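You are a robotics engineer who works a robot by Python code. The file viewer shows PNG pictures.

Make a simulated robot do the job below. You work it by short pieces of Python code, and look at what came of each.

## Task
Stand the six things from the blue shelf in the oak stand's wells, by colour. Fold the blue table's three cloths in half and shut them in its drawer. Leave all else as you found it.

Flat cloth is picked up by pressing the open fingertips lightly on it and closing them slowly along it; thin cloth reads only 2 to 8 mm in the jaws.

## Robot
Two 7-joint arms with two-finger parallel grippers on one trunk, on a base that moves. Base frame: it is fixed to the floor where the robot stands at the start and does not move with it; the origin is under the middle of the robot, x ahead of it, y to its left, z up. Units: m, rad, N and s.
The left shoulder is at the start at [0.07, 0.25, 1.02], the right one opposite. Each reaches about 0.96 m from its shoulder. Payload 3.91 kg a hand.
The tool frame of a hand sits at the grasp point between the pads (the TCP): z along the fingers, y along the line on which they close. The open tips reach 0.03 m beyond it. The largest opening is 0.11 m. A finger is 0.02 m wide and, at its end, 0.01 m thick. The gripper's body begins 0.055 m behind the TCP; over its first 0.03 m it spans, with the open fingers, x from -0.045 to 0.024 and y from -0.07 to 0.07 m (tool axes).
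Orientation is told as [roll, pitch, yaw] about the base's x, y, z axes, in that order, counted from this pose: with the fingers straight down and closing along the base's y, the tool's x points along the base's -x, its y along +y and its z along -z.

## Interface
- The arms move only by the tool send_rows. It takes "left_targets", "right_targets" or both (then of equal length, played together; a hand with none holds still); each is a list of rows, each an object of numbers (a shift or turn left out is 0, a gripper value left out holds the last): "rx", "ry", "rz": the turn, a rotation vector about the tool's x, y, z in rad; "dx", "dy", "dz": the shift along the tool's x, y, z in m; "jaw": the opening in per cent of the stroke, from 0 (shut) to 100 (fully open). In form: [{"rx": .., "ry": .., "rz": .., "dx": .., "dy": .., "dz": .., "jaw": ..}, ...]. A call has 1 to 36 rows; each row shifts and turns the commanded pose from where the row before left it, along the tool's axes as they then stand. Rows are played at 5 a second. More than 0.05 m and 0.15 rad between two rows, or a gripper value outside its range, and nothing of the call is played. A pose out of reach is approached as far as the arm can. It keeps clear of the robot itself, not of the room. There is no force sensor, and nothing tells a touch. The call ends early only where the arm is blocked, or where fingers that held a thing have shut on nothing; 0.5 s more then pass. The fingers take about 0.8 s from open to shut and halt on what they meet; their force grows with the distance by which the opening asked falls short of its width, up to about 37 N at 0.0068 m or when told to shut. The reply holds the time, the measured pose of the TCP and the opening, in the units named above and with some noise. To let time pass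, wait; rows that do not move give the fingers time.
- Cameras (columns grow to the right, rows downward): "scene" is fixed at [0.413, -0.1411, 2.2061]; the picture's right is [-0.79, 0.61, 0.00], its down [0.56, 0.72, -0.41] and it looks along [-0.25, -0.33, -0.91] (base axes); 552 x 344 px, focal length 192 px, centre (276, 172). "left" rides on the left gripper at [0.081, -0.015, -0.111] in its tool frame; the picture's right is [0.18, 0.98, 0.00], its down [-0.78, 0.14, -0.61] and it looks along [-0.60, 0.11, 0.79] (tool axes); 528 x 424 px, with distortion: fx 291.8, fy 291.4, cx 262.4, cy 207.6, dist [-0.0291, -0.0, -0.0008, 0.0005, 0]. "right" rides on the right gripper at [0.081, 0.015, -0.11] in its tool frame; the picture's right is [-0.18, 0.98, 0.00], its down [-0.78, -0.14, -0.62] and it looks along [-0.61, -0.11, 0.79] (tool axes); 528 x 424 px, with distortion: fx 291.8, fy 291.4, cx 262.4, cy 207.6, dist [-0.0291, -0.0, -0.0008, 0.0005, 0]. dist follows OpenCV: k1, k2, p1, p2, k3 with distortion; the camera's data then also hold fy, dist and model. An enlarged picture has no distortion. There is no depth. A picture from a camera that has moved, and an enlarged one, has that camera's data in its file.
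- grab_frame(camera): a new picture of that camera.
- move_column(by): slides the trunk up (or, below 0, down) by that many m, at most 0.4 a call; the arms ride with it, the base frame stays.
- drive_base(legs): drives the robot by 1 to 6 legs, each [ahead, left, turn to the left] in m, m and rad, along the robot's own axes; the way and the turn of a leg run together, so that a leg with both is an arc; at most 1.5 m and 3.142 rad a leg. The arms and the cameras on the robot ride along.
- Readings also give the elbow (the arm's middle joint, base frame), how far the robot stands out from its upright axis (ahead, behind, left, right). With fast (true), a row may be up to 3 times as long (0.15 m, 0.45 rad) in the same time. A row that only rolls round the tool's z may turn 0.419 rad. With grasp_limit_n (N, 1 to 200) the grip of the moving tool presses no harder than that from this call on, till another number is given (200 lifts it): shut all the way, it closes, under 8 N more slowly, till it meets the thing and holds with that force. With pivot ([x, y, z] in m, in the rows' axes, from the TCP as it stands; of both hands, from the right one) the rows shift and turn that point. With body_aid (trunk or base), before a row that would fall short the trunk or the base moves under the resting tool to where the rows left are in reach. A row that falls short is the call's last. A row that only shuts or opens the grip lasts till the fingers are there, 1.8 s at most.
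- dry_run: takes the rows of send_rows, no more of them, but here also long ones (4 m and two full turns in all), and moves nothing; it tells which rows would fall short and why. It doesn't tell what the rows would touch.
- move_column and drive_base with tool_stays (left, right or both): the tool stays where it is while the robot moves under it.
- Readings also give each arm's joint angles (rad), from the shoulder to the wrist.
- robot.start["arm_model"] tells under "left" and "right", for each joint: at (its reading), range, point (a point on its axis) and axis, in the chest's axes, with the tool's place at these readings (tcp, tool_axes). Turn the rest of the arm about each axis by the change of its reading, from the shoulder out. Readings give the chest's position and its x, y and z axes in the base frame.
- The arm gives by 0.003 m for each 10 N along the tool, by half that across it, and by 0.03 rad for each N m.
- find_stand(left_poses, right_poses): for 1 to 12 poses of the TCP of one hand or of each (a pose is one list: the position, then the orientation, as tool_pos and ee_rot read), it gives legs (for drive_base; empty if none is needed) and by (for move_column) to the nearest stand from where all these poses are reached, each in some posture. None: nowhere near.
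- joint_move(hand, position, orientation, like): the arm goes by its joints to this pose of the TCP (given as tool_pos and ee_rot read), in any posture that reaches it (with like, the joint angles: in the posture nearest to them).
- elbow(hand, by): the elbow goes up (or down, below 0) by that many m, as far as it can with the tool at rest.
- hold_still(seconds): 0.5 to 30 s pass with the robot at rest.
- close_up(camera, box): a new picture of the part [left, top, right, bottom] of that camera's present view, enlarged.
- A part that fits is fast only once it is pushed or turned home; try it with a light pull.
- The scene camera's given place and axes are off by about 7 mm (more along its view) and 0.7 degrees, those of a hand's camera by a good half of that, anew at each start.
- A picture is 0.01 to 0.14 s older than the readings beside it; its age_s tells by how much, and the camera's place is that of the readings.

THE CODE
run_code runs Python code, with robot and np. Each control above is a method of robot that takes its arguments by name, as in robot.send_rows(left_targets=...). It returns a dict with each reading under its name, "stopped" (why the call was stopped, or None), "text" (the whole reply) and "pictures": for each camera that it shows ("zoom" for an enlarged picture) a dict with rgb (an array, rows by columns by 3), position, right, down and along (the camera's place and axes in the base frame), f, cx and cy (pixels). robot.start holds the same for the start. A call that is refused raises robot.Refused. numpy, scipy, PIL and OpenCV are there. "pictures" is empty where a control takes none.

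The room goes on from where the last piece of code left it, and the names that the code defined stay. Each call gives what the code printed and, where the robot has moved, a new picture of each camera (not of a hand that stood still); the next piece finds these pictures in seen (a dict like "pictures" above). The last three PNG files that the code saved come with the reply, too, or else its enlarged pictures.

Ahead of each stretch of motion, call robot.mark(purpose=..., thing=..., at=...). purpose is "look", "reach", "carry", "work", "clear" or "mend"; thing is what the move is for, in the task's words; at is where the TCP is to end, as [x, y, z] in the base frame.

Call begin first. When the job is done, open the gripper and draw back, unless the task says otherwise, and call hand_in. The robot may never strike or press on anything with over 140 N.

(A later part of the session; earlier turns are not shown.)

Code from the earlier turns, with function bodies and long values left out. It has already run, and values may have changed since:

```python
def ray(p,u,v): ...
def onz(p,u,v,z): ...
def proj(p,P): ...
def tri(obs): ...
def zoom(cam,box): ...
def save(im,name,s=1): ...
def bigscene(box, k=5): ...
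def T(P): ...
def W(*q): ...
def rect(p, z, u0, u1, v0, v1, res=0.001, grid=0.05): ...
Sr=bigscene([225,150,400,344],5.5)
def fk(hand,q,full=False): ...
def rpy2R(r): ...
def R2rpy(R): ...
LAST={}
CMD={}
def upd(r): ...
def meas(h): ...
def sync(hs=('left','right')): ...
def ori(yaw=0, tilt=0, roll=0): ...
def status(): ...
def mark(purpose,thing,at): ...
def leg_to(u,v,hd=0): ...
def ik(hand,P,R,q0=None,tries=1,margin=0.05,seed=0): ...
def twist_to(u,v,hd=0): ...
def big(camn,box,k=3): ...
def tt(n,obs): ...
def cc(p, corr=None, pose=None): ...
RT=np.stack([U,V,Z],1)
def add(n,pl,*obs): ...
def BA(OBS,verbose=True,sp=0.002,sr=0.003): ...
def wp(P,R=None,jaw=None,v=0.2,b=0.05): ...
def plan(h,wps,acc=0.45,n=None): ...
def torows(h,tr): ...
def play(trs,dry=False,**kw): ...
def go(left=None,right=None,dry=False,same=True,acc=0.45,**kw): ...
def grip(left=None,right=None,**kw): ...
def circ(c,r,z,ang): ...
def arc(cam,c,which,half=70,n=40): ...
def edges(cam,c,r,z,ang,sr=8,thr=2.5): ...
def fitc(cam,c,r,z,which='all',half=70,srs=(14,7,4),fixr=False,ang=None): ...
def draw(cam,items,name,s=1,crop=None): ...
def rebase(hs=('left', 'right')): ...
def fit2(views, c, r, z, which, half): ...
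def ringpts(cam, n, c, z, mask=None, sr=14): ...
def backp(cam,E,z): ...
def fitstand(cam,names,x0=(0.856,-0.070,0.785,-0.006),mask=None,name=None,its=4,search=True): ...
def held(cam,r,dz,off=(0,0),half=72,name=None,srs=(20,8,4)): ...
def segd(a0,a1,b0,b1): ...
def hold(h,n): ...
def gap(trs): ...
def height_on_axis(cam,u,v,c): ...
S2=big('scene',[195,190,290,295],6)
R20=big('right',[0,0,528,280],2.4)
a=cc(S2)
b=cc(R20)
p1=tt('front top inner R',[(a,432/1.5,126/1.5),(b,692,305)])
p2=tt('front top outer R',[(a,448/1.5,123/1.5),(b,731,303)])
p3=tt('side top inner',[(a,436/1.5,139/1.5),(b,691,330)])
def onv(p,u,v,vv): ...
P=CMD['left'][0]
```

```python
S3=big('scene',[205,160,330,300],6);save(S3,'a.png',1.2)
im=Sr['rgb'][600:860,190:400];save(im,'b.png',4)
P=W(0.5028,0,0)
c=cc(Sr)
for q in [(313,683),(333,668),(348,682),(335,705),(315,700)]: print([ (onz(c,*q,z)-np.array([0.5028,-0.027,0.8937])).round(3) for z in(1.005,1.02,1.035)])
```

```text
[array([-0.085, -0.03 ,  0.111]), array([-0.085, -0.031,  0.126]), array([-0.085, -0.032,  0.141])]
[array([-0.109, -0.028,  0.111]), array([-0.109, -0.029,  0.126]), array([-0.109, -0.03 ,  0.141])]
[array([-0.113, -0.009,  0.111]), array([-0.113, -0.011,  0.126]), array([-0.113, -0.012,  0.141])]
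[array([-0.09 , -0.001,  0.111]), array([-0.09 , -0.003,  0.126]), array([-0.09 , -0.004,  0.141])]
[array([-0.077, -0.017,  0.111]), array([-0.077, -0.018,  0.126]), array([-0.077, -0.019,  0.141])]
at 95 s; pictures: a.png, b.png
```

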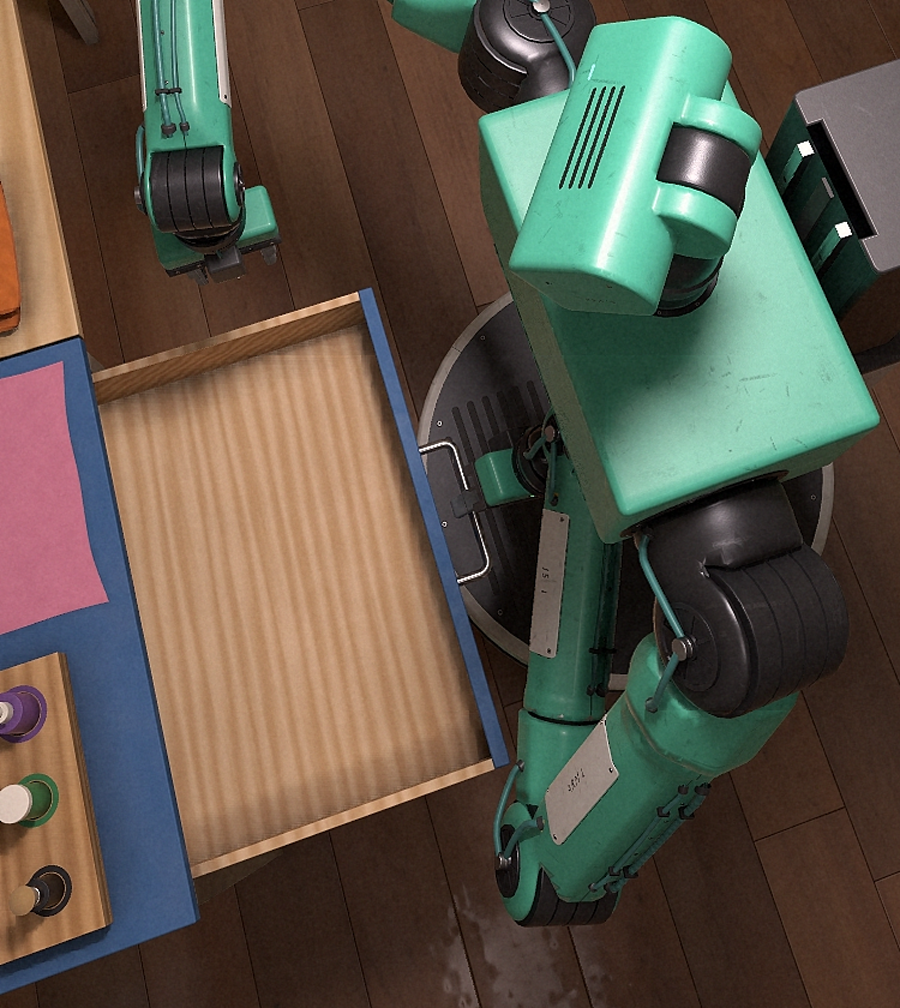

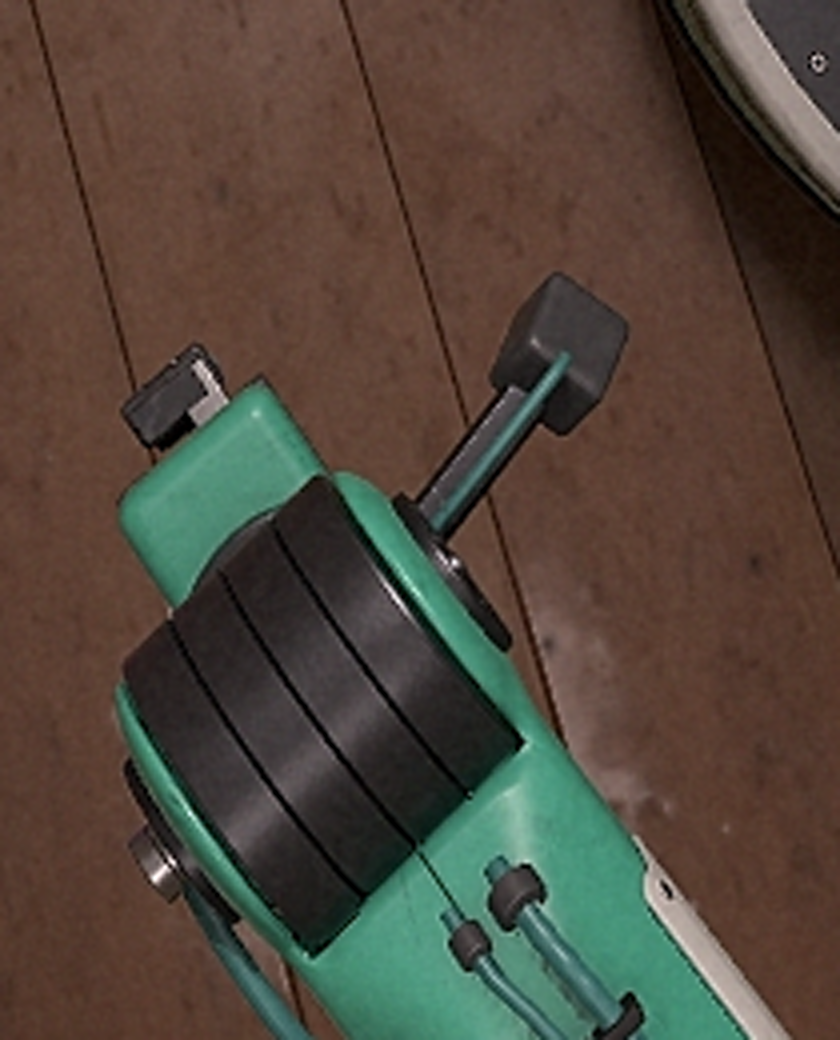

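```python
OL=ori(-90);OR=ori(90)
mark('clear','drawer handle',[0.375,-0.205,0.72])
grip(24,None)
P,R=CMD['left']
lw=[wp(P-0.03*R[:,2],ori(-90,28),v=0.1,b=0.012),wp((0.41,-0.215,0.795),ori(-90,12),b=0.03),wp((0.62,-0.25,0.85),OL,v=0.23),wp((0.89,-0.262,0.87),jaw=55,v=0.23)]
rw=[wp((0.882,-0.438,0.87),OR,v=0.15)]
tl=plan('left',lw);tr=plan('right',rw,n=len(tl));print(gap({'left':tl,'right':tr}))
r=play({'left':tl,'right':tr},dry=True)
if 'every row is in reach' in r['text']:
    mark('reach','pink cloth',[0.89,-0.262,0.787])
    play({'left':tl,'right':tr});status()
    L21=big('left',[0,0,528,280],2);R21=big('right',[0,0,528,280],2)
    save(np.hstack([rect(cc(c),0.758,0.72,1.06,-0.52,-0.16,0.0006) for c in(L21,R21)]),'a.png')
```

```text
[0.35 0.36 0.37 0.37 0.36 0.34 0.32 0.3  0.28 0.26 0.24 0.22 0.21 0.2  0.19 0.18 0.18 0.18]
18 rows; dry: left hand would fall short: row 3, 4, 5, 6, 7, 8, 9, 10, 11, 12, 13, 14, 15, 16, 17, 18 (row 3: the arm would meet the robot's body; short by 0.011 m and 0.052 rad; another posture of the arm reaches the last pose; with body_aid the robot looks for a place from which the rows are in reach)
at 95 s; pictures: scene, left
```

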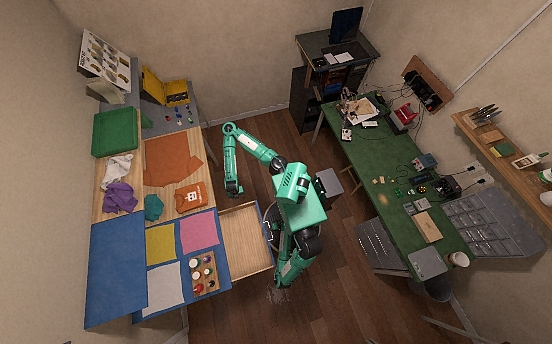

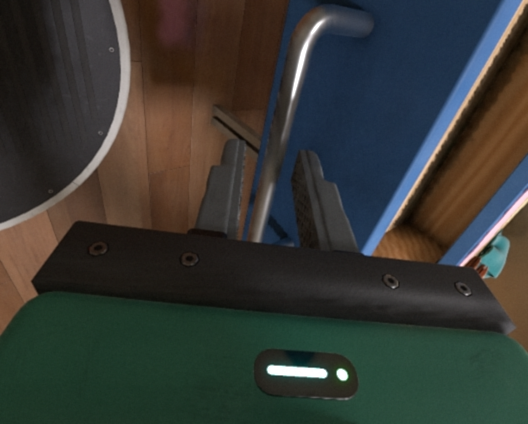

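```python
status();P,R=CMD['left']
cands=[[wp((0.386,-0.205,0.716),ori(-90,15),v=0.1,b=0.012),wp((0.398,-0.21,0.775),ori(-90,0),b=0.015),wp((0.45,-0.22,0.79),OL,b=0.03)],
       [wp((0.384,-0.205,0.716),ori(-90,20),v=0.1,b=0.012),wp((0.40,-0.21,0.775),ori(-90,10),b=0.015),wp((0.45,-0.22,0.79),OL,b=0.03)]]
for c in cands:
    lw=c+[wp((0.64,-0.25,0.85),OL,v=0.23),wp((0.89,-0.262,0.87),jaw=55,v=0.23)]
    go(lw,None,dry=True)
```

```text
left P [ 0.3867 -0.2034  0.6982] rpy [ 37.1   0.1 -90.1] w 0.0269 elb [0.418 0.13  0.785] q [ 0.52  0.37 -1.92  2.34 -0.28 -2.02  0.21] err [-0.001   0.0016 -0.0001]
right P [ 0.5511 -0.4848  0.8691] rpy [-0.1  0.1 90.2] w 0.0596 elb [ 0.458 -0.832  1.15 ] q [ 1.75  1.03 -1.98  2.4   1.44 -1.33 -0.2 ] err [-0.0002 -0.001  -0.0004]
base [ 0.1659 -0.2482] 0.0061 chest z 1.1179 t 95.3 stopped None
22 rows; dry: left hand would fall short: row 4, 5, 6, 7, 8, 9, 10, 11, 12, 13, 14, 15, 16, 17, 18, 19, 20, 21, 22 (row 4: the arm would meet the robot's body; short by 0.002 m and 0.052 rad; another posture of the arm reaches the last pose; with body_aid the robot looks for a place from which the rows are in reach)
20 rows; dry: left hand would fall short: row 4, 5, 6, 7, 8, 9, 10, 11, 12, 13, 14, 15, 16, 17, 18, 19, 20 (row 4: the arm would meet the robot's body; short by 0.004 m and 0.052 rad; another posture of the arm reaches the last pose; with body_aid the robot looks for a place from which the rows are in reach)
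at 95 s; pictures: scene
```

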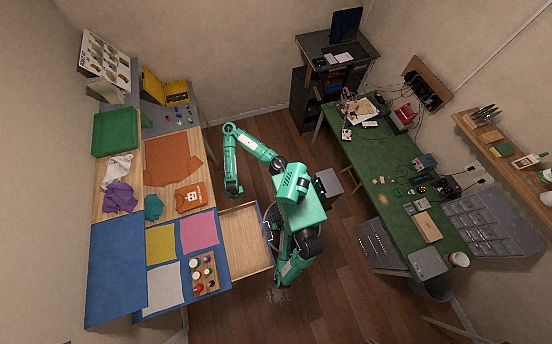

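```python
lw=[wp((0.383,-0.205,0.713),ori(-90,22),v=0.08)]
r=go(lw,None,dry=True)
if 'every row is in reach' in r['text']:
    go(lw,None);status()
    P,R=meas('left');tip=P+0.03*R[:,2];print('tips',tip-0.0135*R[:,1],tip+0.0135*R[:,1],tip+0.024*R[:,1])
```

```text
6 rows; dry: every row is in reach
left P [ 0.3841 -0.2037  0.7064] rpy [ 29.   0. -90.] w 0.0269 elb [0.413 0.135 0.784] q [ 0.5   0.39 -1.82  2.38 -0.11 -2.    0.18] err [ 0.0011  0.0013 -0.0066]
right P [ 0.5511 -0.485   0.8691] rpy [-0.1  0.1 90.2] w 0.0596 elb [ 0.458 -0.832  1.15 ] q [ 1.75  1.03 -1.98  2.4   1.44 -1.33 -0.2 ] err [-0.0002 -0.0012 -0.0004]
base [ 0.166  -0.2483] 0.0041 chest z 1.1179 t 96.6 stopped None
tips [ 0.3869 -0.2037  0.6736] [ 0.4105 -0.2037  0.6867] [ 0.4197 -0.2037  0.6918]
at 97 s; pictures: scene, left
```

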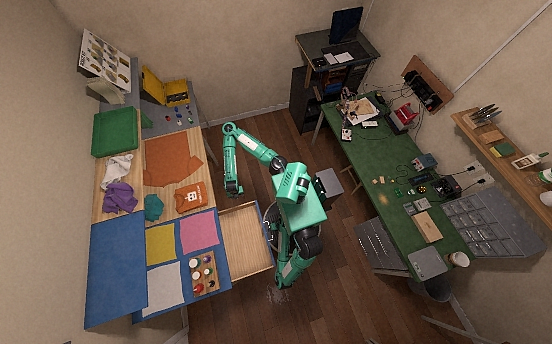

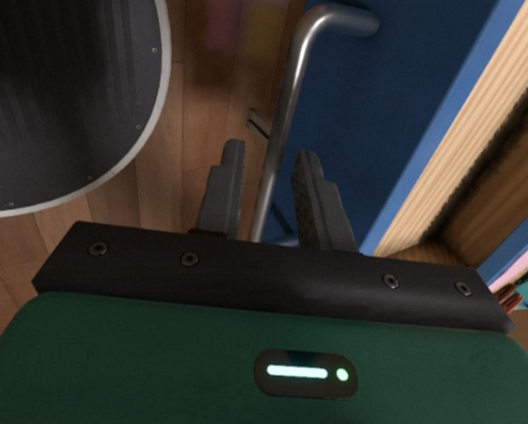

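```python
print(LAST['text'][:400])
upd(robot.move_column(by=0.10));sync();status()
lw=[wp((0.48,-0.215,0.81),ori(-90,15),b=0.04),wp((0.68,-0.25,0.85),OL,v=0.23),wp((0.89,-0.262,0.87),jaw=55,v=0.23)]
rw=[wp((0.882,-0.438,0.87),OR,v=0.2)]
tl=plan('left',lw);tr=plan('right',rw,n=len(tl));print(gap({'left':tl,'right':tr}))
r=play({'left':tl,'right':tr},dry=True)
if 'every row is in reach' in r['text']:
    mark('reach','pink cloth',[0.89,-0.262,0.787])
    play({'left':tl,'right':tr});status()
    L21=big('left',[0,0,528,280],2);R21=big('right',[0,0,528,280],2)
    save(np.hstack([rect(cc(c),0.758,0.72,1.06,-0.52,-0.16,0.0006) for c in(L21,R21)]),'a.png')
```

```text
clock: 96.6
left_tool_pos: [0.2977, -0.3169, 0.7064]
left_ee_rot: [0.506, 0.0, -1.899]
left_width: 0.0269
left_joint angles: [0.499, 0.387, -1.82, 2.382, -0.112, -2.004, 0.183]
left_elbow: [0.4349, -0.0059, 0.7839]
right_tool_pos: [0.3648, -0.6371, 0.8691]
right_ee_rot: [-0.002, 0.002, 1.245]
right_width: 0.0596
right_joint angles: [1.752, 1.03, -1.979, 2.405, 1.44, -1.333, -0.201]
right_elbow: [0
left P [ 0.3859 -0.2042  0.7222] rpy [ 29.   0. -90.] w 0.0269 elb [0.416 0.135 0.8  ] q [ 0.51  0.39 -1.82  2.38 -0.11 -2.01  0.19] err [0. 0. 0.]
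right P [ 0.5518 -0.4853  0.8853] rpy [-0.1  0.1 90.2] w 0.0596 elb [ 0.457 -0.832  1.165] q [ 1.75  1.03 -1.98  2.4   1.44 -1.34 -0.2 ] err [0. 0. 0.]
base [ 0.1661 -0.2482] 0.0041 chest z 1.1327 t 97.6 stopped the arm was blocked (arm near the robot's body); the commanded pose is now the measured one
[0.35 0.33 0.32 0.31 0.29 0.27 0.26 0.24 0.22 0.21 0.2  0.19 0.18 0.18 0.18]
15 rows; dry: left hand would fall short: row 1, 2, 3, 4, 5, 6, 7, 8, 9, 10, 11, 12, 13, 14, 15 (row 1: the arm would meet the robot's body; short by 0.011 m and 0.017 rad; another posture of the arm reaches the last pose; with body_aid the robot looks for a place from which the rows are in reach)
at 98 s; pictures: scene, right, left
```

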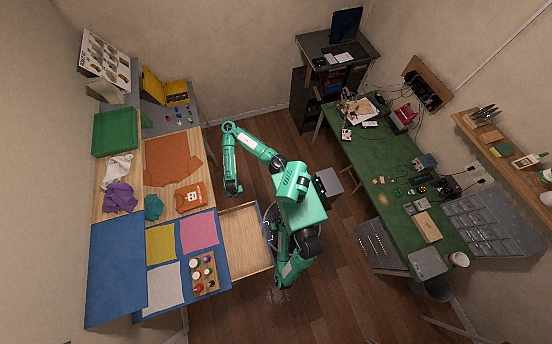

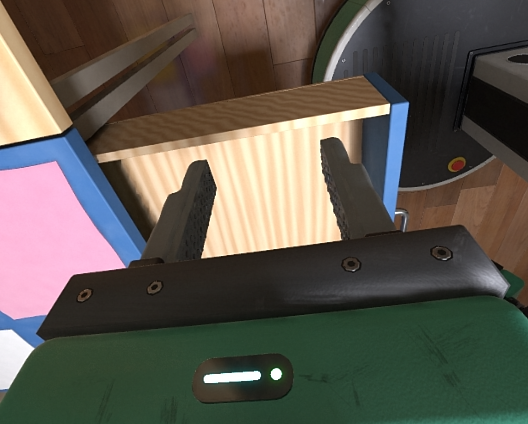

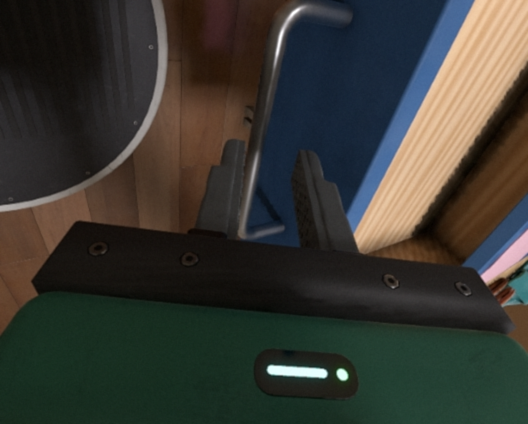

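```python
mark('clear','drawer handle',CMD['left'][0])
upd(robot.move_column(by=0.085,tool_stays='left'));sync();status()
lw=[wp((0.40,-0.208,0.775),ori(-90,20),b=0.015,v=0.12),wp((0.48,-0.215,0.80),ori(-90,10),b=0.04),wp((0.68,-0.25,0.85),OL,v=0.23),wp((0.89,-0.262,0.87),jaw=55,v=0.23)]
tl=plan('left',lw);tr=plan('right',rw,n=len(tl));print(gap({'left':tl,'right':tr}))
r=play({'left':tl,'right':tr},dry=True)
```

```text
left P [ 0.3848 -0.2035  0.7211] rpy [ 29.   0. -90.] w 0.0269 elb [0.399 0.151 0.883] q [ 0.47  0.43 -1.88  2.18 -0.17 -1.78  0.25] err [0. 0. 0.]
right P [ 0.5516 -0.4852  0.9694] rpy [-0.1  0.1 90.2] w 0.0596 elb [ 0.458 -0.831  1.251] q [ 1.76  1.03 -1.98  2.4   1.44 -1.33 -0.2 ] err [0. 0. 0.]
base [ 0.166  -0.2483] 0.0041 chest z 1.2171 t 99.6 stopped None
[0.37 0.36 0.36 0.34 0.32 0.3  0.28 0.26 0.24 0.23 0.21 0.2  0.19 0.18 0.18 0.18]
16 rows; dry: every row is in reach
at 100 s; pictures: scene, right
```

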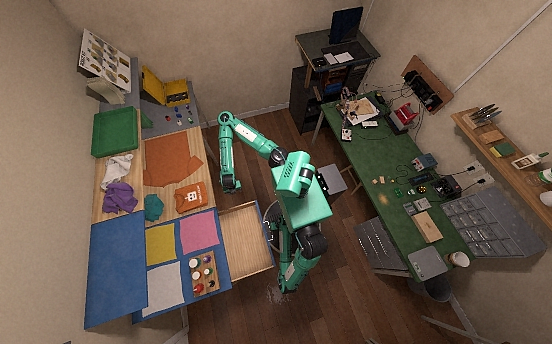

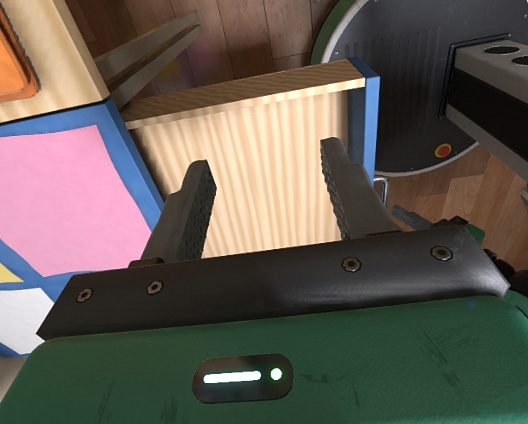

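```python
lw[0]=wp((0.39,-0.208,0.782),ori(-90,18),b=0.015,v=0.12)
tl=plan('left',lw);tr=plan('right',rw,n=len(tl))
r=play({'left':tl,'right':tr},dry=True)
if 'every row is in reach' in r['text']:
    mark('reach','pink cloth',[0.89,-0.262,0.787])
    play({'left':tl,'right':tr});status()
    L21=big('left',[0,0,528,280],2);R21=big('right',[0,0,528,280],2)
    save(np.hstack([rect(cc(c),0.758,0.72,1.06,-0.52,-0.16,0.0006) for c in(L21,R21)]),'a.png')
```

```text
16 rows; dry: every row is in reach
left P [ 0.8907 -0.2618  0.8709] rpy [  0.1   0.  -90.1] w 0.0613 elb [ 0.607 -0.017  1.063] q [ 1.16 -0.   -1.14  0.87  0.98 -1.6  -0.81] err [0.0007 0.0002 0.0009]
right P [ 0.8817 -0.4361  0.8707] rpy [ 0.1  0.  90.3] w 0.0596 elb [ 0.605 -0.655  1.187] q [ 1.51  0.45 -1.89  1.19  1.64 -1.23 -0.84] err [-0.0003  0.0019  0.0007]
base [ 0.166  -0.2483] 0.0041 chest z 1.2165 t 104.3 stopped None
at 104 s; pictures: scene, right, left, a.png
```

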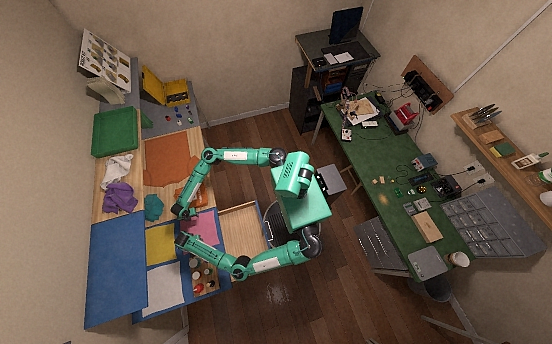

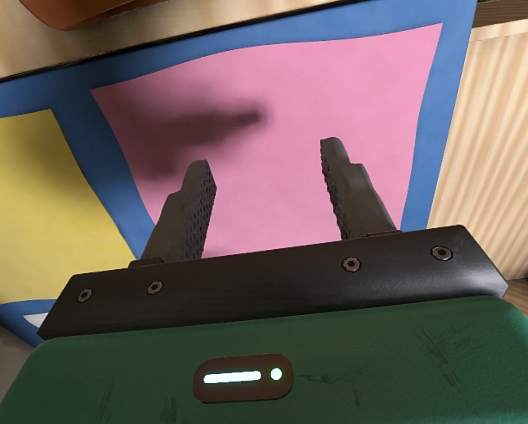

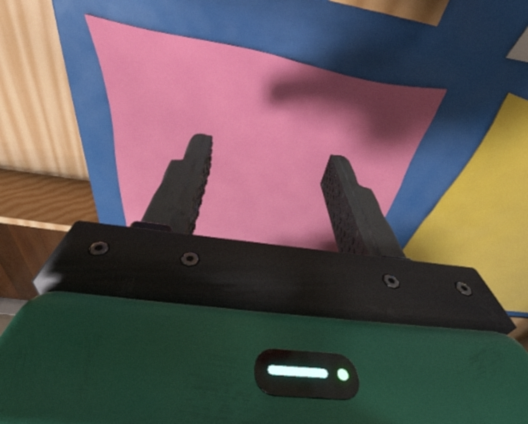

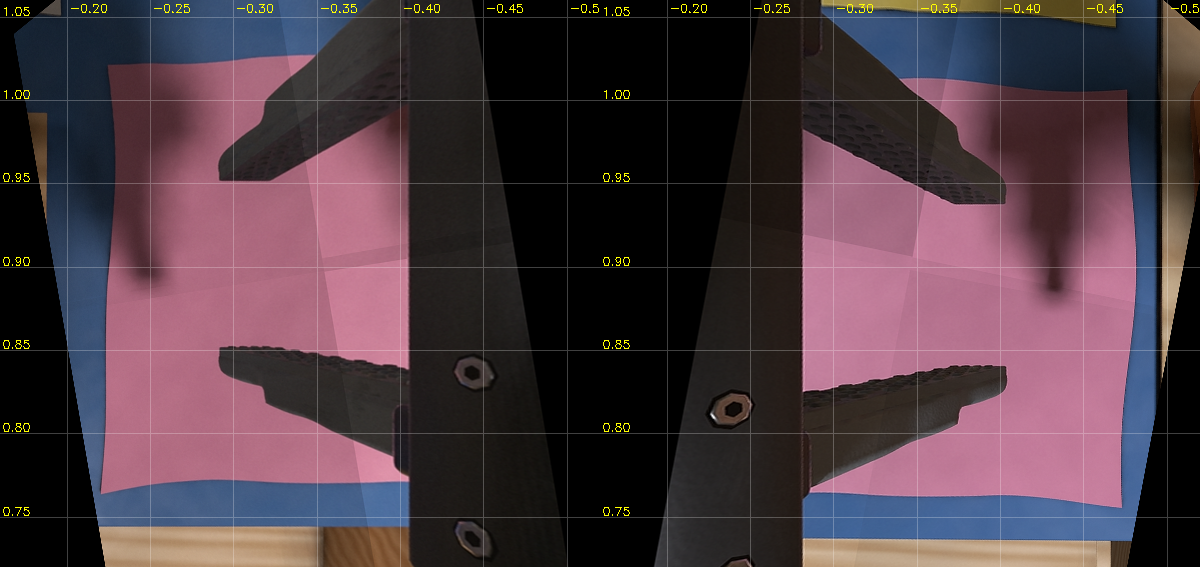

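```python
rebase()
go([wp((0.896,-0.260,0.81),v=0.12,b=0.01),wp((0.896,-0.260,0.7905),v=0.03)],[wp((0.884,-0.438,0.805),v=0.12,b=0.01),wp((0.884,-0.438,0.785),v=0.03)]);status()
L22=big('left',[60,0,470,280],2);R22=big('right',[60,0,470,280],2);save(np.hstack([L22['rgb'],R22['rgb']]),'a.png')
```

```text
left P [ 0.8957 -0.2608  0.793 ] rpy [  0.2   0.1 -90.1] w 0.0599 elb [ 0.595 -0.046  1.043] q [ 1.1  -0.08 -1.16  0.66  0.93 -1.44 -0.9 ] err [-0.0003 -0.0008  0.0025]
right P [ 0.8832 -0.4379  0.7878] rpy [ 0.1  0.1 90. ] w 0.0599 elb [ 0.607 -0.632  1.138] q [ 1.38  0.39 -1.9   1.05  1.61 -1.13 -0.89] err [-0.0008  0.0001  0.0028]
base [ 0.166  -0.2483] 0.0041 chest z 1.2171 t 106.7 stopped None
at 107 s; pictures: scene, right, left, a.png
```

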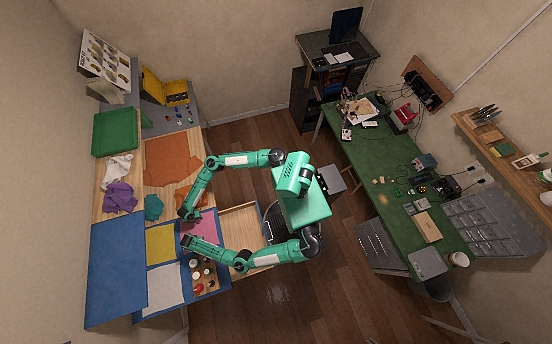

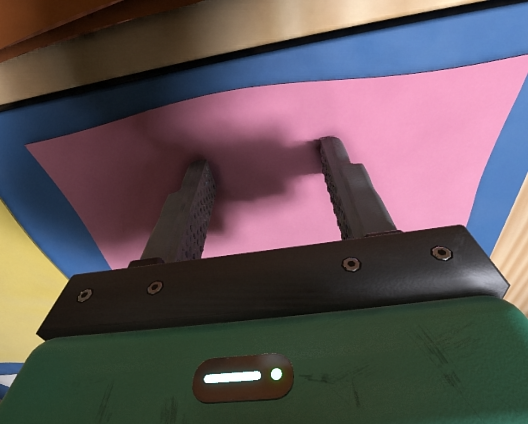

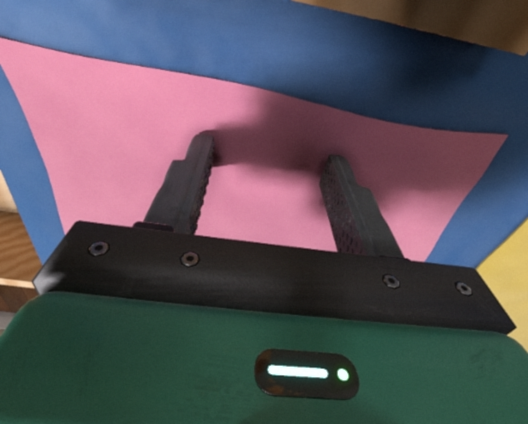

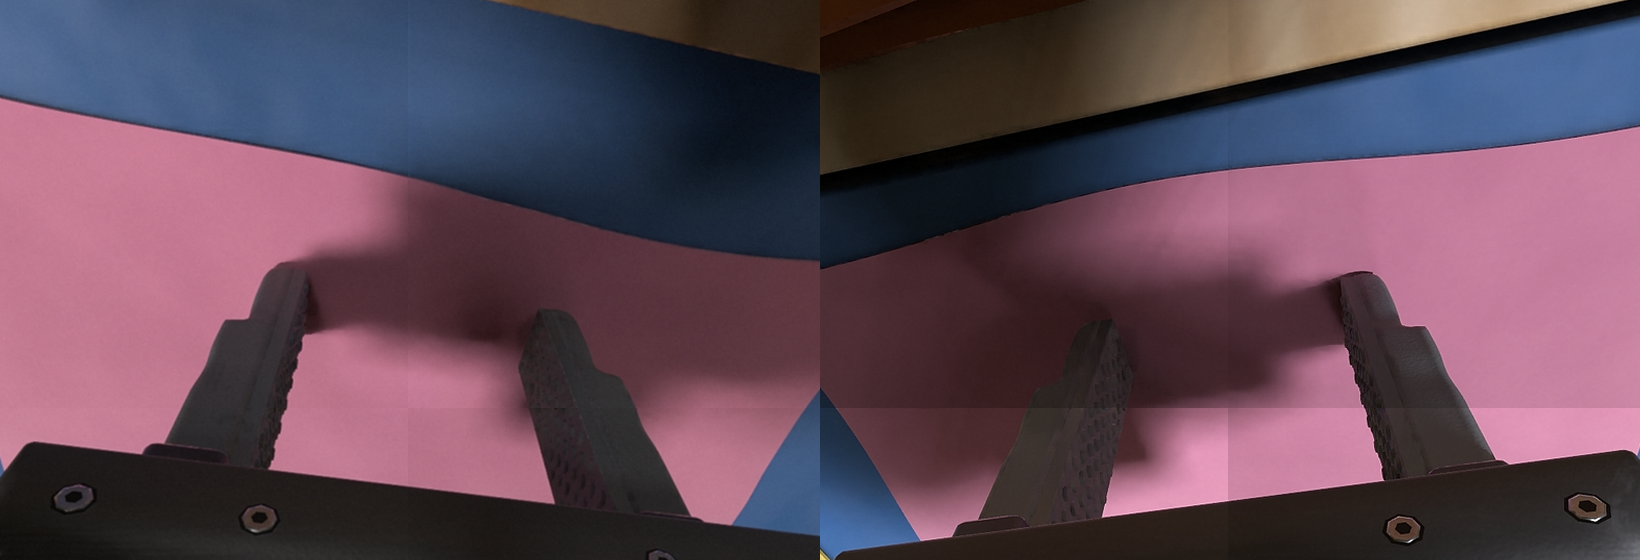

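```python
def jaws(seq,hs=('left','right'),**kw):
    return play({h:[(CMD[h][0],CMD[h][1],float(j)) for j in seq] for h in hs},**kw)
def both(name='a.png',k=2,box=[0,0,528,280]):
    a=big('left',box,k);b=big('right',box,k);save(np.vstack([a['rgb'],b['rgb']]),name);return a,b
mark('reach','pink cloth',CMD['left'][0])
jaws([49,43,37,31,25,19,13,0,0,0],grasp_limit_n=200);status()
L23,R23=both()
S4=big('scene',[150,195,250,290],6);save(S4,'b.png')
```

```text
left P [ 0.896  -0.2609  0.7931] rpy [  0.2  -0.1 -90. ] w 0.0036 elb [ 0.594 -0.045  1.042] q [ 1.09 -0.08 -1.15  0.66  0.93 -1.44 -0.9 ] err [-0.     -0.0009  0.0026]
right P [ 0.884  -0.437   0.7878] rpy [ 0.   0.  90.1] w 0.0045 elb [ 0.607 -0.632  1.137] q [ 1.37  0.39 -1.9   1.05  1.61 -1.13 -0.89] err [0.     0.001  0.0028]
base [ 0.166  -0.2483] 0.0041 chest z 1.2171 t 114.3 stopped None
at 114 s; pictures: scene, right, left, a.png, b.png
```

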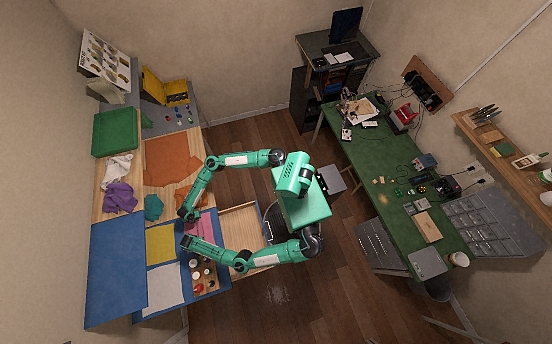

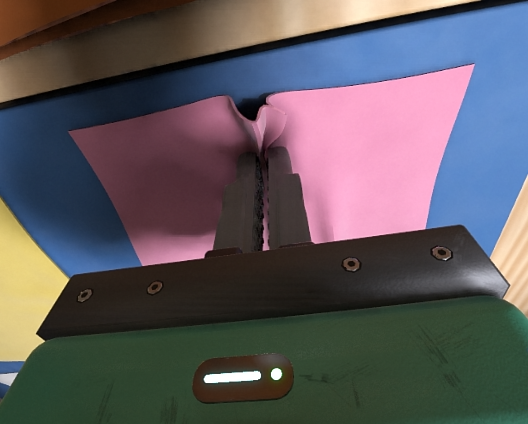

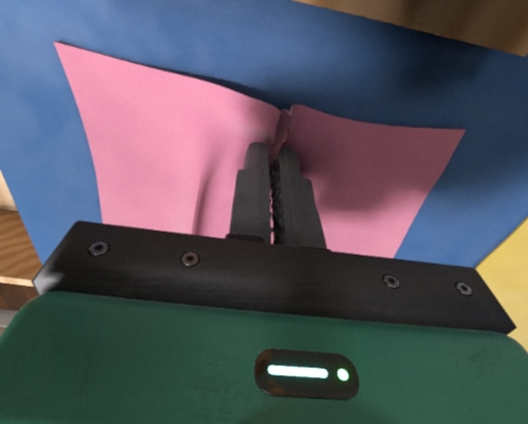

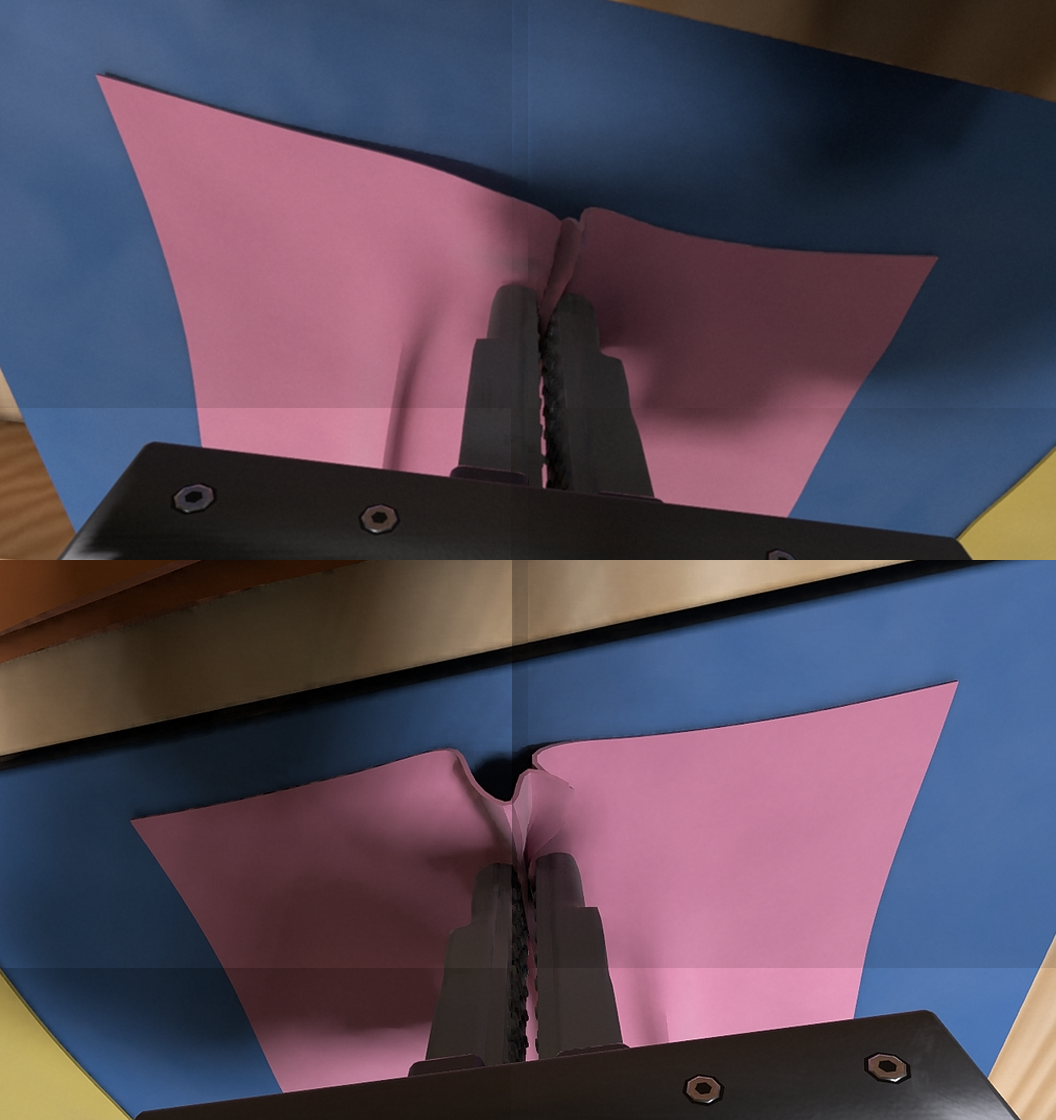

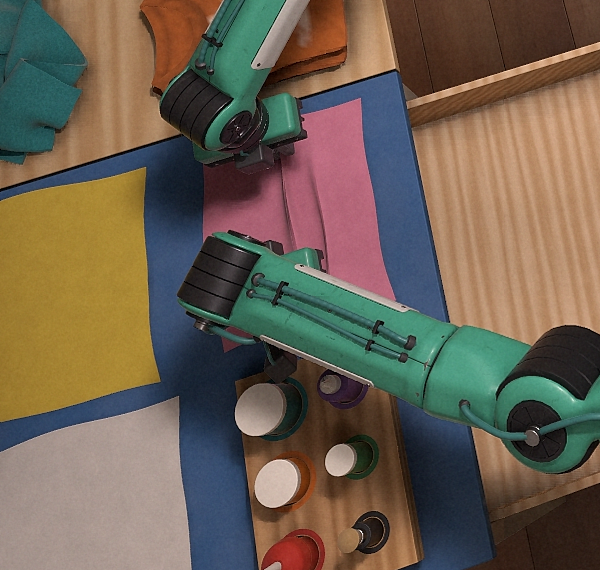

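```python
mark('work','pink cloth (fold)',[0.885,-0.26,0.925])
def pair(steps,acc=0.3,dry=False,**kw):
    # steps: (shift from the present commanded places, tilt, speed, blend[, jaw]); both hands alike
    ws={}
    for h,y in(('left',-90),('right',90)):
        P=CMD[h][0];ws[h]=[wp(P+np.array(s[0]),ori(y,s[1]),s[4] if len(s)>4 else None,s[2],s[3]) for s in steps]
    return go(ws['left'],ws['right'],acc=acc,dry=dry,**kw)
pair([((0,0,0.07),0,0.08,0.03),((-0.01,0,0.135),0,0.1,0)]);status()
L24,R24=both()
S5=big('scene',[150,195,250,290],6);save(S5,'b.png')
```

```text
left P [ 0.8856 -0.26    0.9258] rpy [  0.   -0.2 -89.8] w 0.0034 elb [ 0.614 -0.004  1.082] q [ 1.2   0.03 -1.11  0.97  1.01 -1.7  -0.76] err [-0.0004  0.      0.0003]
right P [ 0.8735 -0.4377  0.9205] rpy [ 0.  -0.2 90. ] w 0.0034 elb [ 0.599 -0.671  1.215] q [ 1.58  0.5  -1.87  1.28  1.66 -1.29 -0.8 ] err [-0.0005  0.0003  0.0005]
base [ 0.166  -0.2483] 0.0041 chest z 1.2176 t 116.6 stopped None
at 119 s; pictures: scene, right, left, a.png, b.png
```

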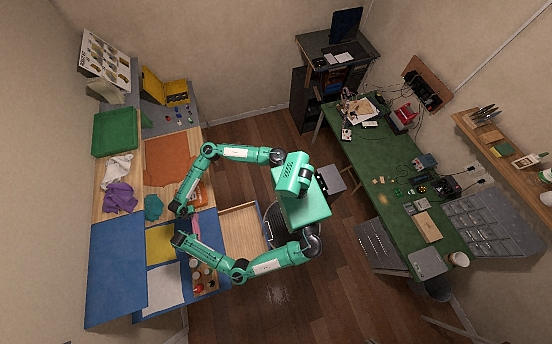

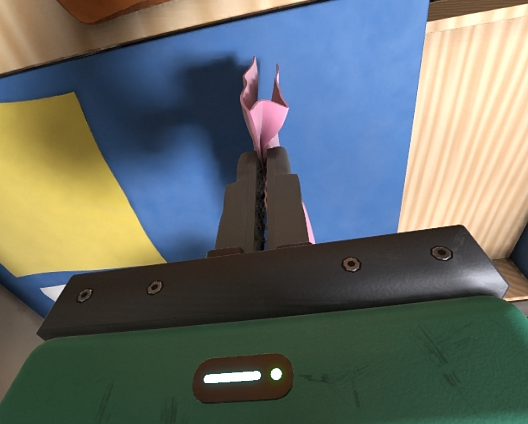

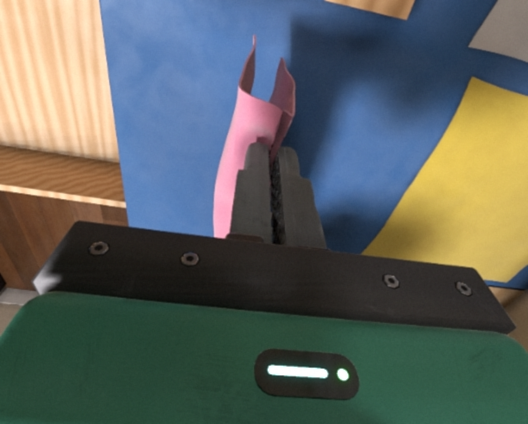

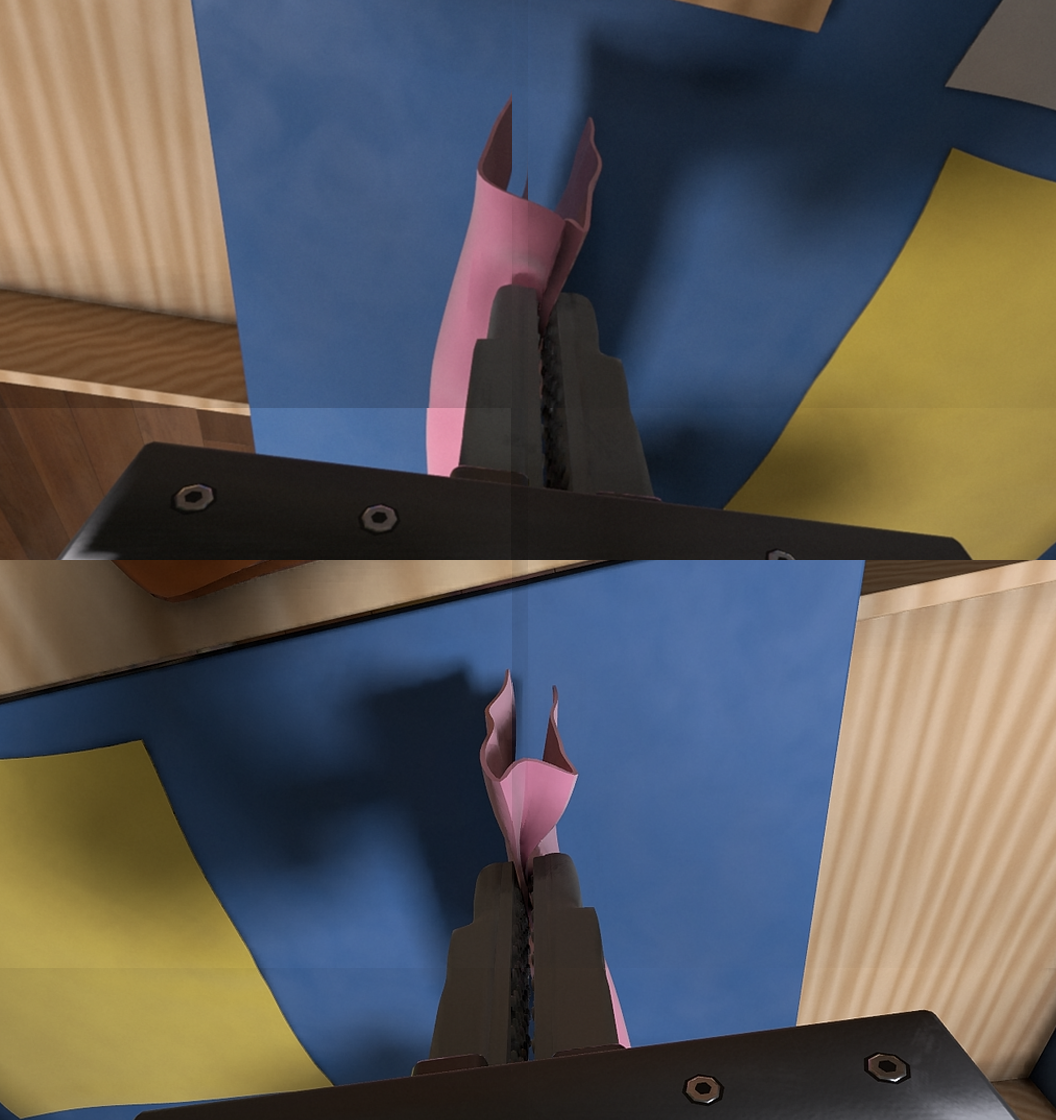

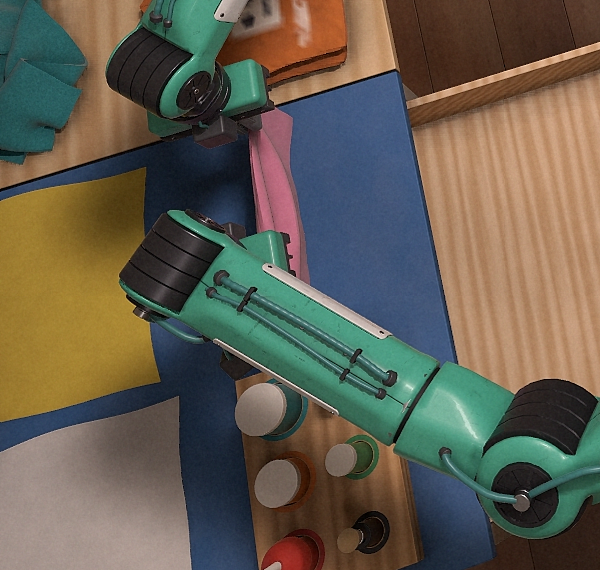

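```python
OFF={'left':np.array([0.006,0,0.004]),'right':np.array([-0.006,0,0.0])}
def tips(steps,half,acc=0.25,dry=False,**kw):
    # steps: ((U,V,z) of the point midway between both hands' tips, tilt, speed, blend[, jaw])
    ws={}
    for h,y,s_ in(('left',-90,1),('right',90,-1)):
        ws[h]=[]
        for s in steps:
            R=ori(y,s[1]);ws[h].append(wp(np.array(s[0])+[0,s_*half,0]+OFF[h]-0.03*R[:,2],R,s[4] if len(s)>4 else None,s[2],s[3]))
    return go(ws['left'],ws['right'],acc=acc,dry=dry,**kw)
HALF=(CMD['left'][0][1]-CMD['right'][0][1])/2;VC=-0.302
st=[((0.712,VC,0.892),10,0.13,0.03),((0.712,VC,0.785),20,0.1,0)]
r=tips(st+[((0.672,VC,0.738),25,0.06,0.02),((0.585,VC,0.66),35,0.06,0)],HALF,dry=True)
if 'every row is in reach' in r['text']:
    mark('carry','pink cloth',[0.57,VC+HALF,0.685])
    tips(st,HALF);status()
    L25,R25=both()
    S6=big('scene',[190,185,290,290],6);save(S6,'b.png')
```

```text
30 rows; dry: every row is in reach
left P [ 0.7065 -0.2135  0.817 ] rpy [ 20.1  -0.1 -89.8] w 0.0034 elb [0.521 0.138 0.972] q [ 0.84  0.39 -1.3   1.82  0.57 -1.57 -0.29] err [-0.0013 -0.0005 -0.0002]
right P [ 0.6943 -0.3901  0.8138] rpy [-20.    0.   90.4] w 0.0034 elb [ 0.573 -0.712  1.17 ] q [ 1.46  0.61 -2.08  1.97  0.84 -1.09  0.08] err [-0.0014  0.0009  0.0006]
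base [ 0.166  -0.2483] 0.0041 chest z 1.2177 t 122.1 stopped None
at 123 s; pictures: scene, right, left, a.png, b.png
```

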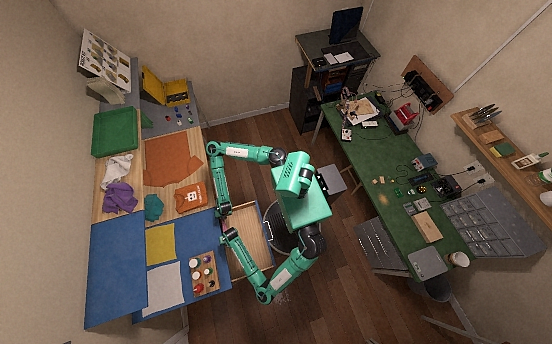

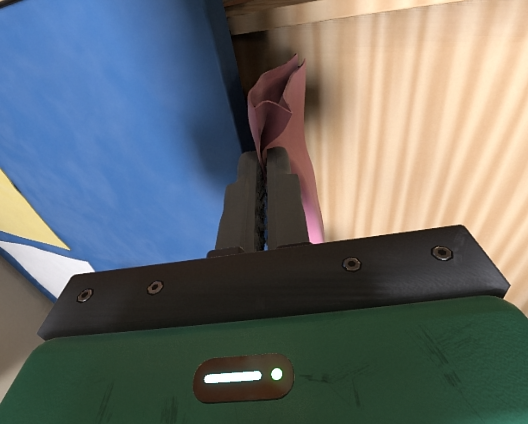

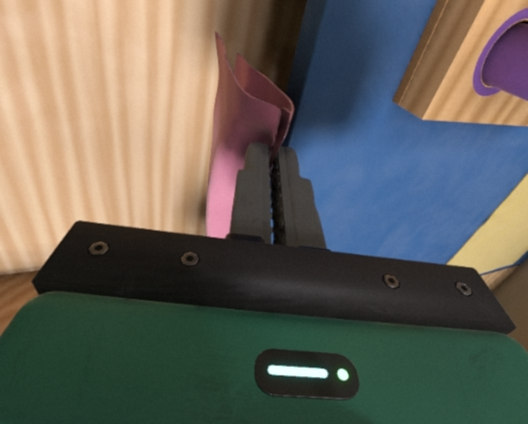

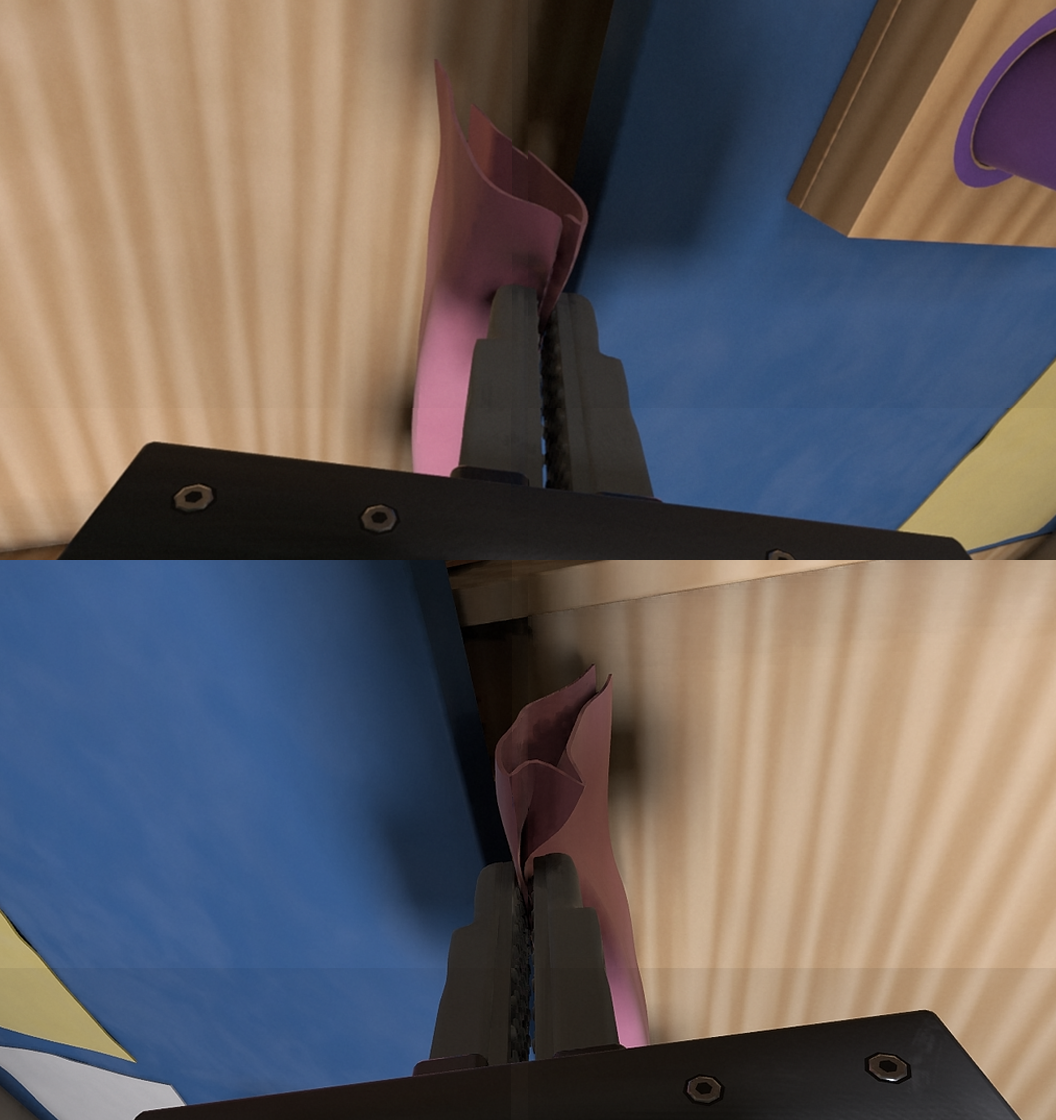

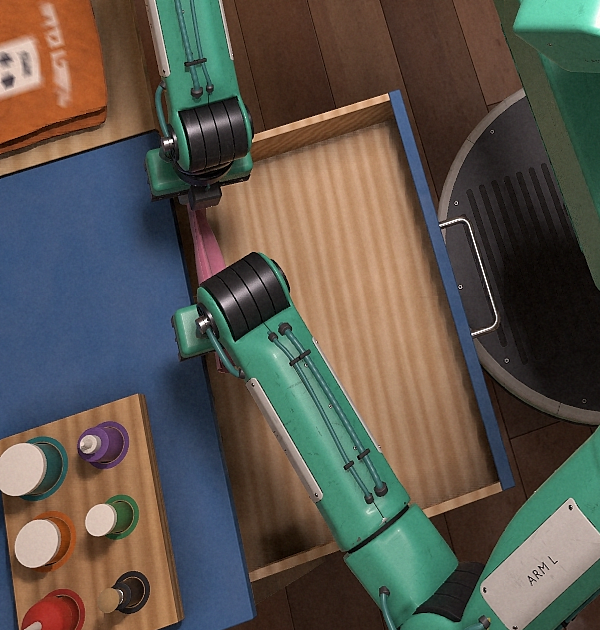

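```python
def simarm(h,tr):
    ch=T(LAST['chest position']);Rc=RT.T@np.array(LAST['chest axes']).T
    q=np.array(LAST[h+'_joint angles']);out=[]
    for p,R,_ in tr:
        e,q=ik(h,Rc.T@(p-ch),Rc.T@R,q0=q,margin=0.0);pts=fk(h,q,True)[2]@Rc.T+ch;out.append((e,q,pts[3],pts[5]))
    return out
def tipsplan(steps,half,acc=0.25):
    ws={}
    for h,y,s_ in(('left',-90,1),('right',90,-1)):
        ws[h]=[]
        for s in steps:
            R=ori(y,s[1]);ws[h].append(wp(np.array(s[0])+[0,s_*half,0]+OFF[h]-0.03*R[:,2],R,s[4] if len(s)>4 else None,s[2],s[3]))
    trs={h:plan(h,w,acc) for h,w in ws.items()};N=max(len(t) for t in trs.values())
    return {h:plan(h,w,acc,N) for h,w in ws.items()}
st=[((0.708,VC,0.765),21,0.06,0.01),((0.662,VC,0.733),24,0.06,0.02),((0.60,VC,0.672),27,0.06,0.015),((0.578,VC,0.661),27,0.04,0)]
trs=tipsplan(st,HALF)
o=simarm('left',trs['left']);print(o[-1])
assert o[-1][2][2]>0.82
play(trs);status()
L26,R26=both()
S7=big('scene',[190,185,290,290],6);save(S7,'b.png')
```

```text
(np.float64(3.6496780013023087e-07), array([ 0.5713,  0.4324, -1.5346,  1.8903,  0.1155, -1.4624, -0.0479]), array([0.4394, 0.1521, 0.9052]), array([ 0.4842, -0.213 ,  0.861 ]))
left P [ 0.5702 -0.2132  0.6919] rpy [ 27.3  -0.4 -90.1] w 0.0034 elb [0.438 0.154 0.906] q [ 0.57  0.44 -1.54  1.9   0.11 -1.46 -0.04] err [-0.0002 -0.0002  0.0002]
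right P [ 0.5579 -0.3902  0.6879] rpy [-26.8  -0.3  90.1] w 0.0034 elb [ 0.539 -0.701  1.048] q [ 1.09  0.57 -2.2   2.03  0.22 -1.24  0.46] err [-0.0004  0.0008  0.0002]
base [ 0.166  -0.2483] 0.0041 chest z 1.2172 t 127.1 stopped None
at 127 s; pictures: scene, right, left, a.png, b.png
```

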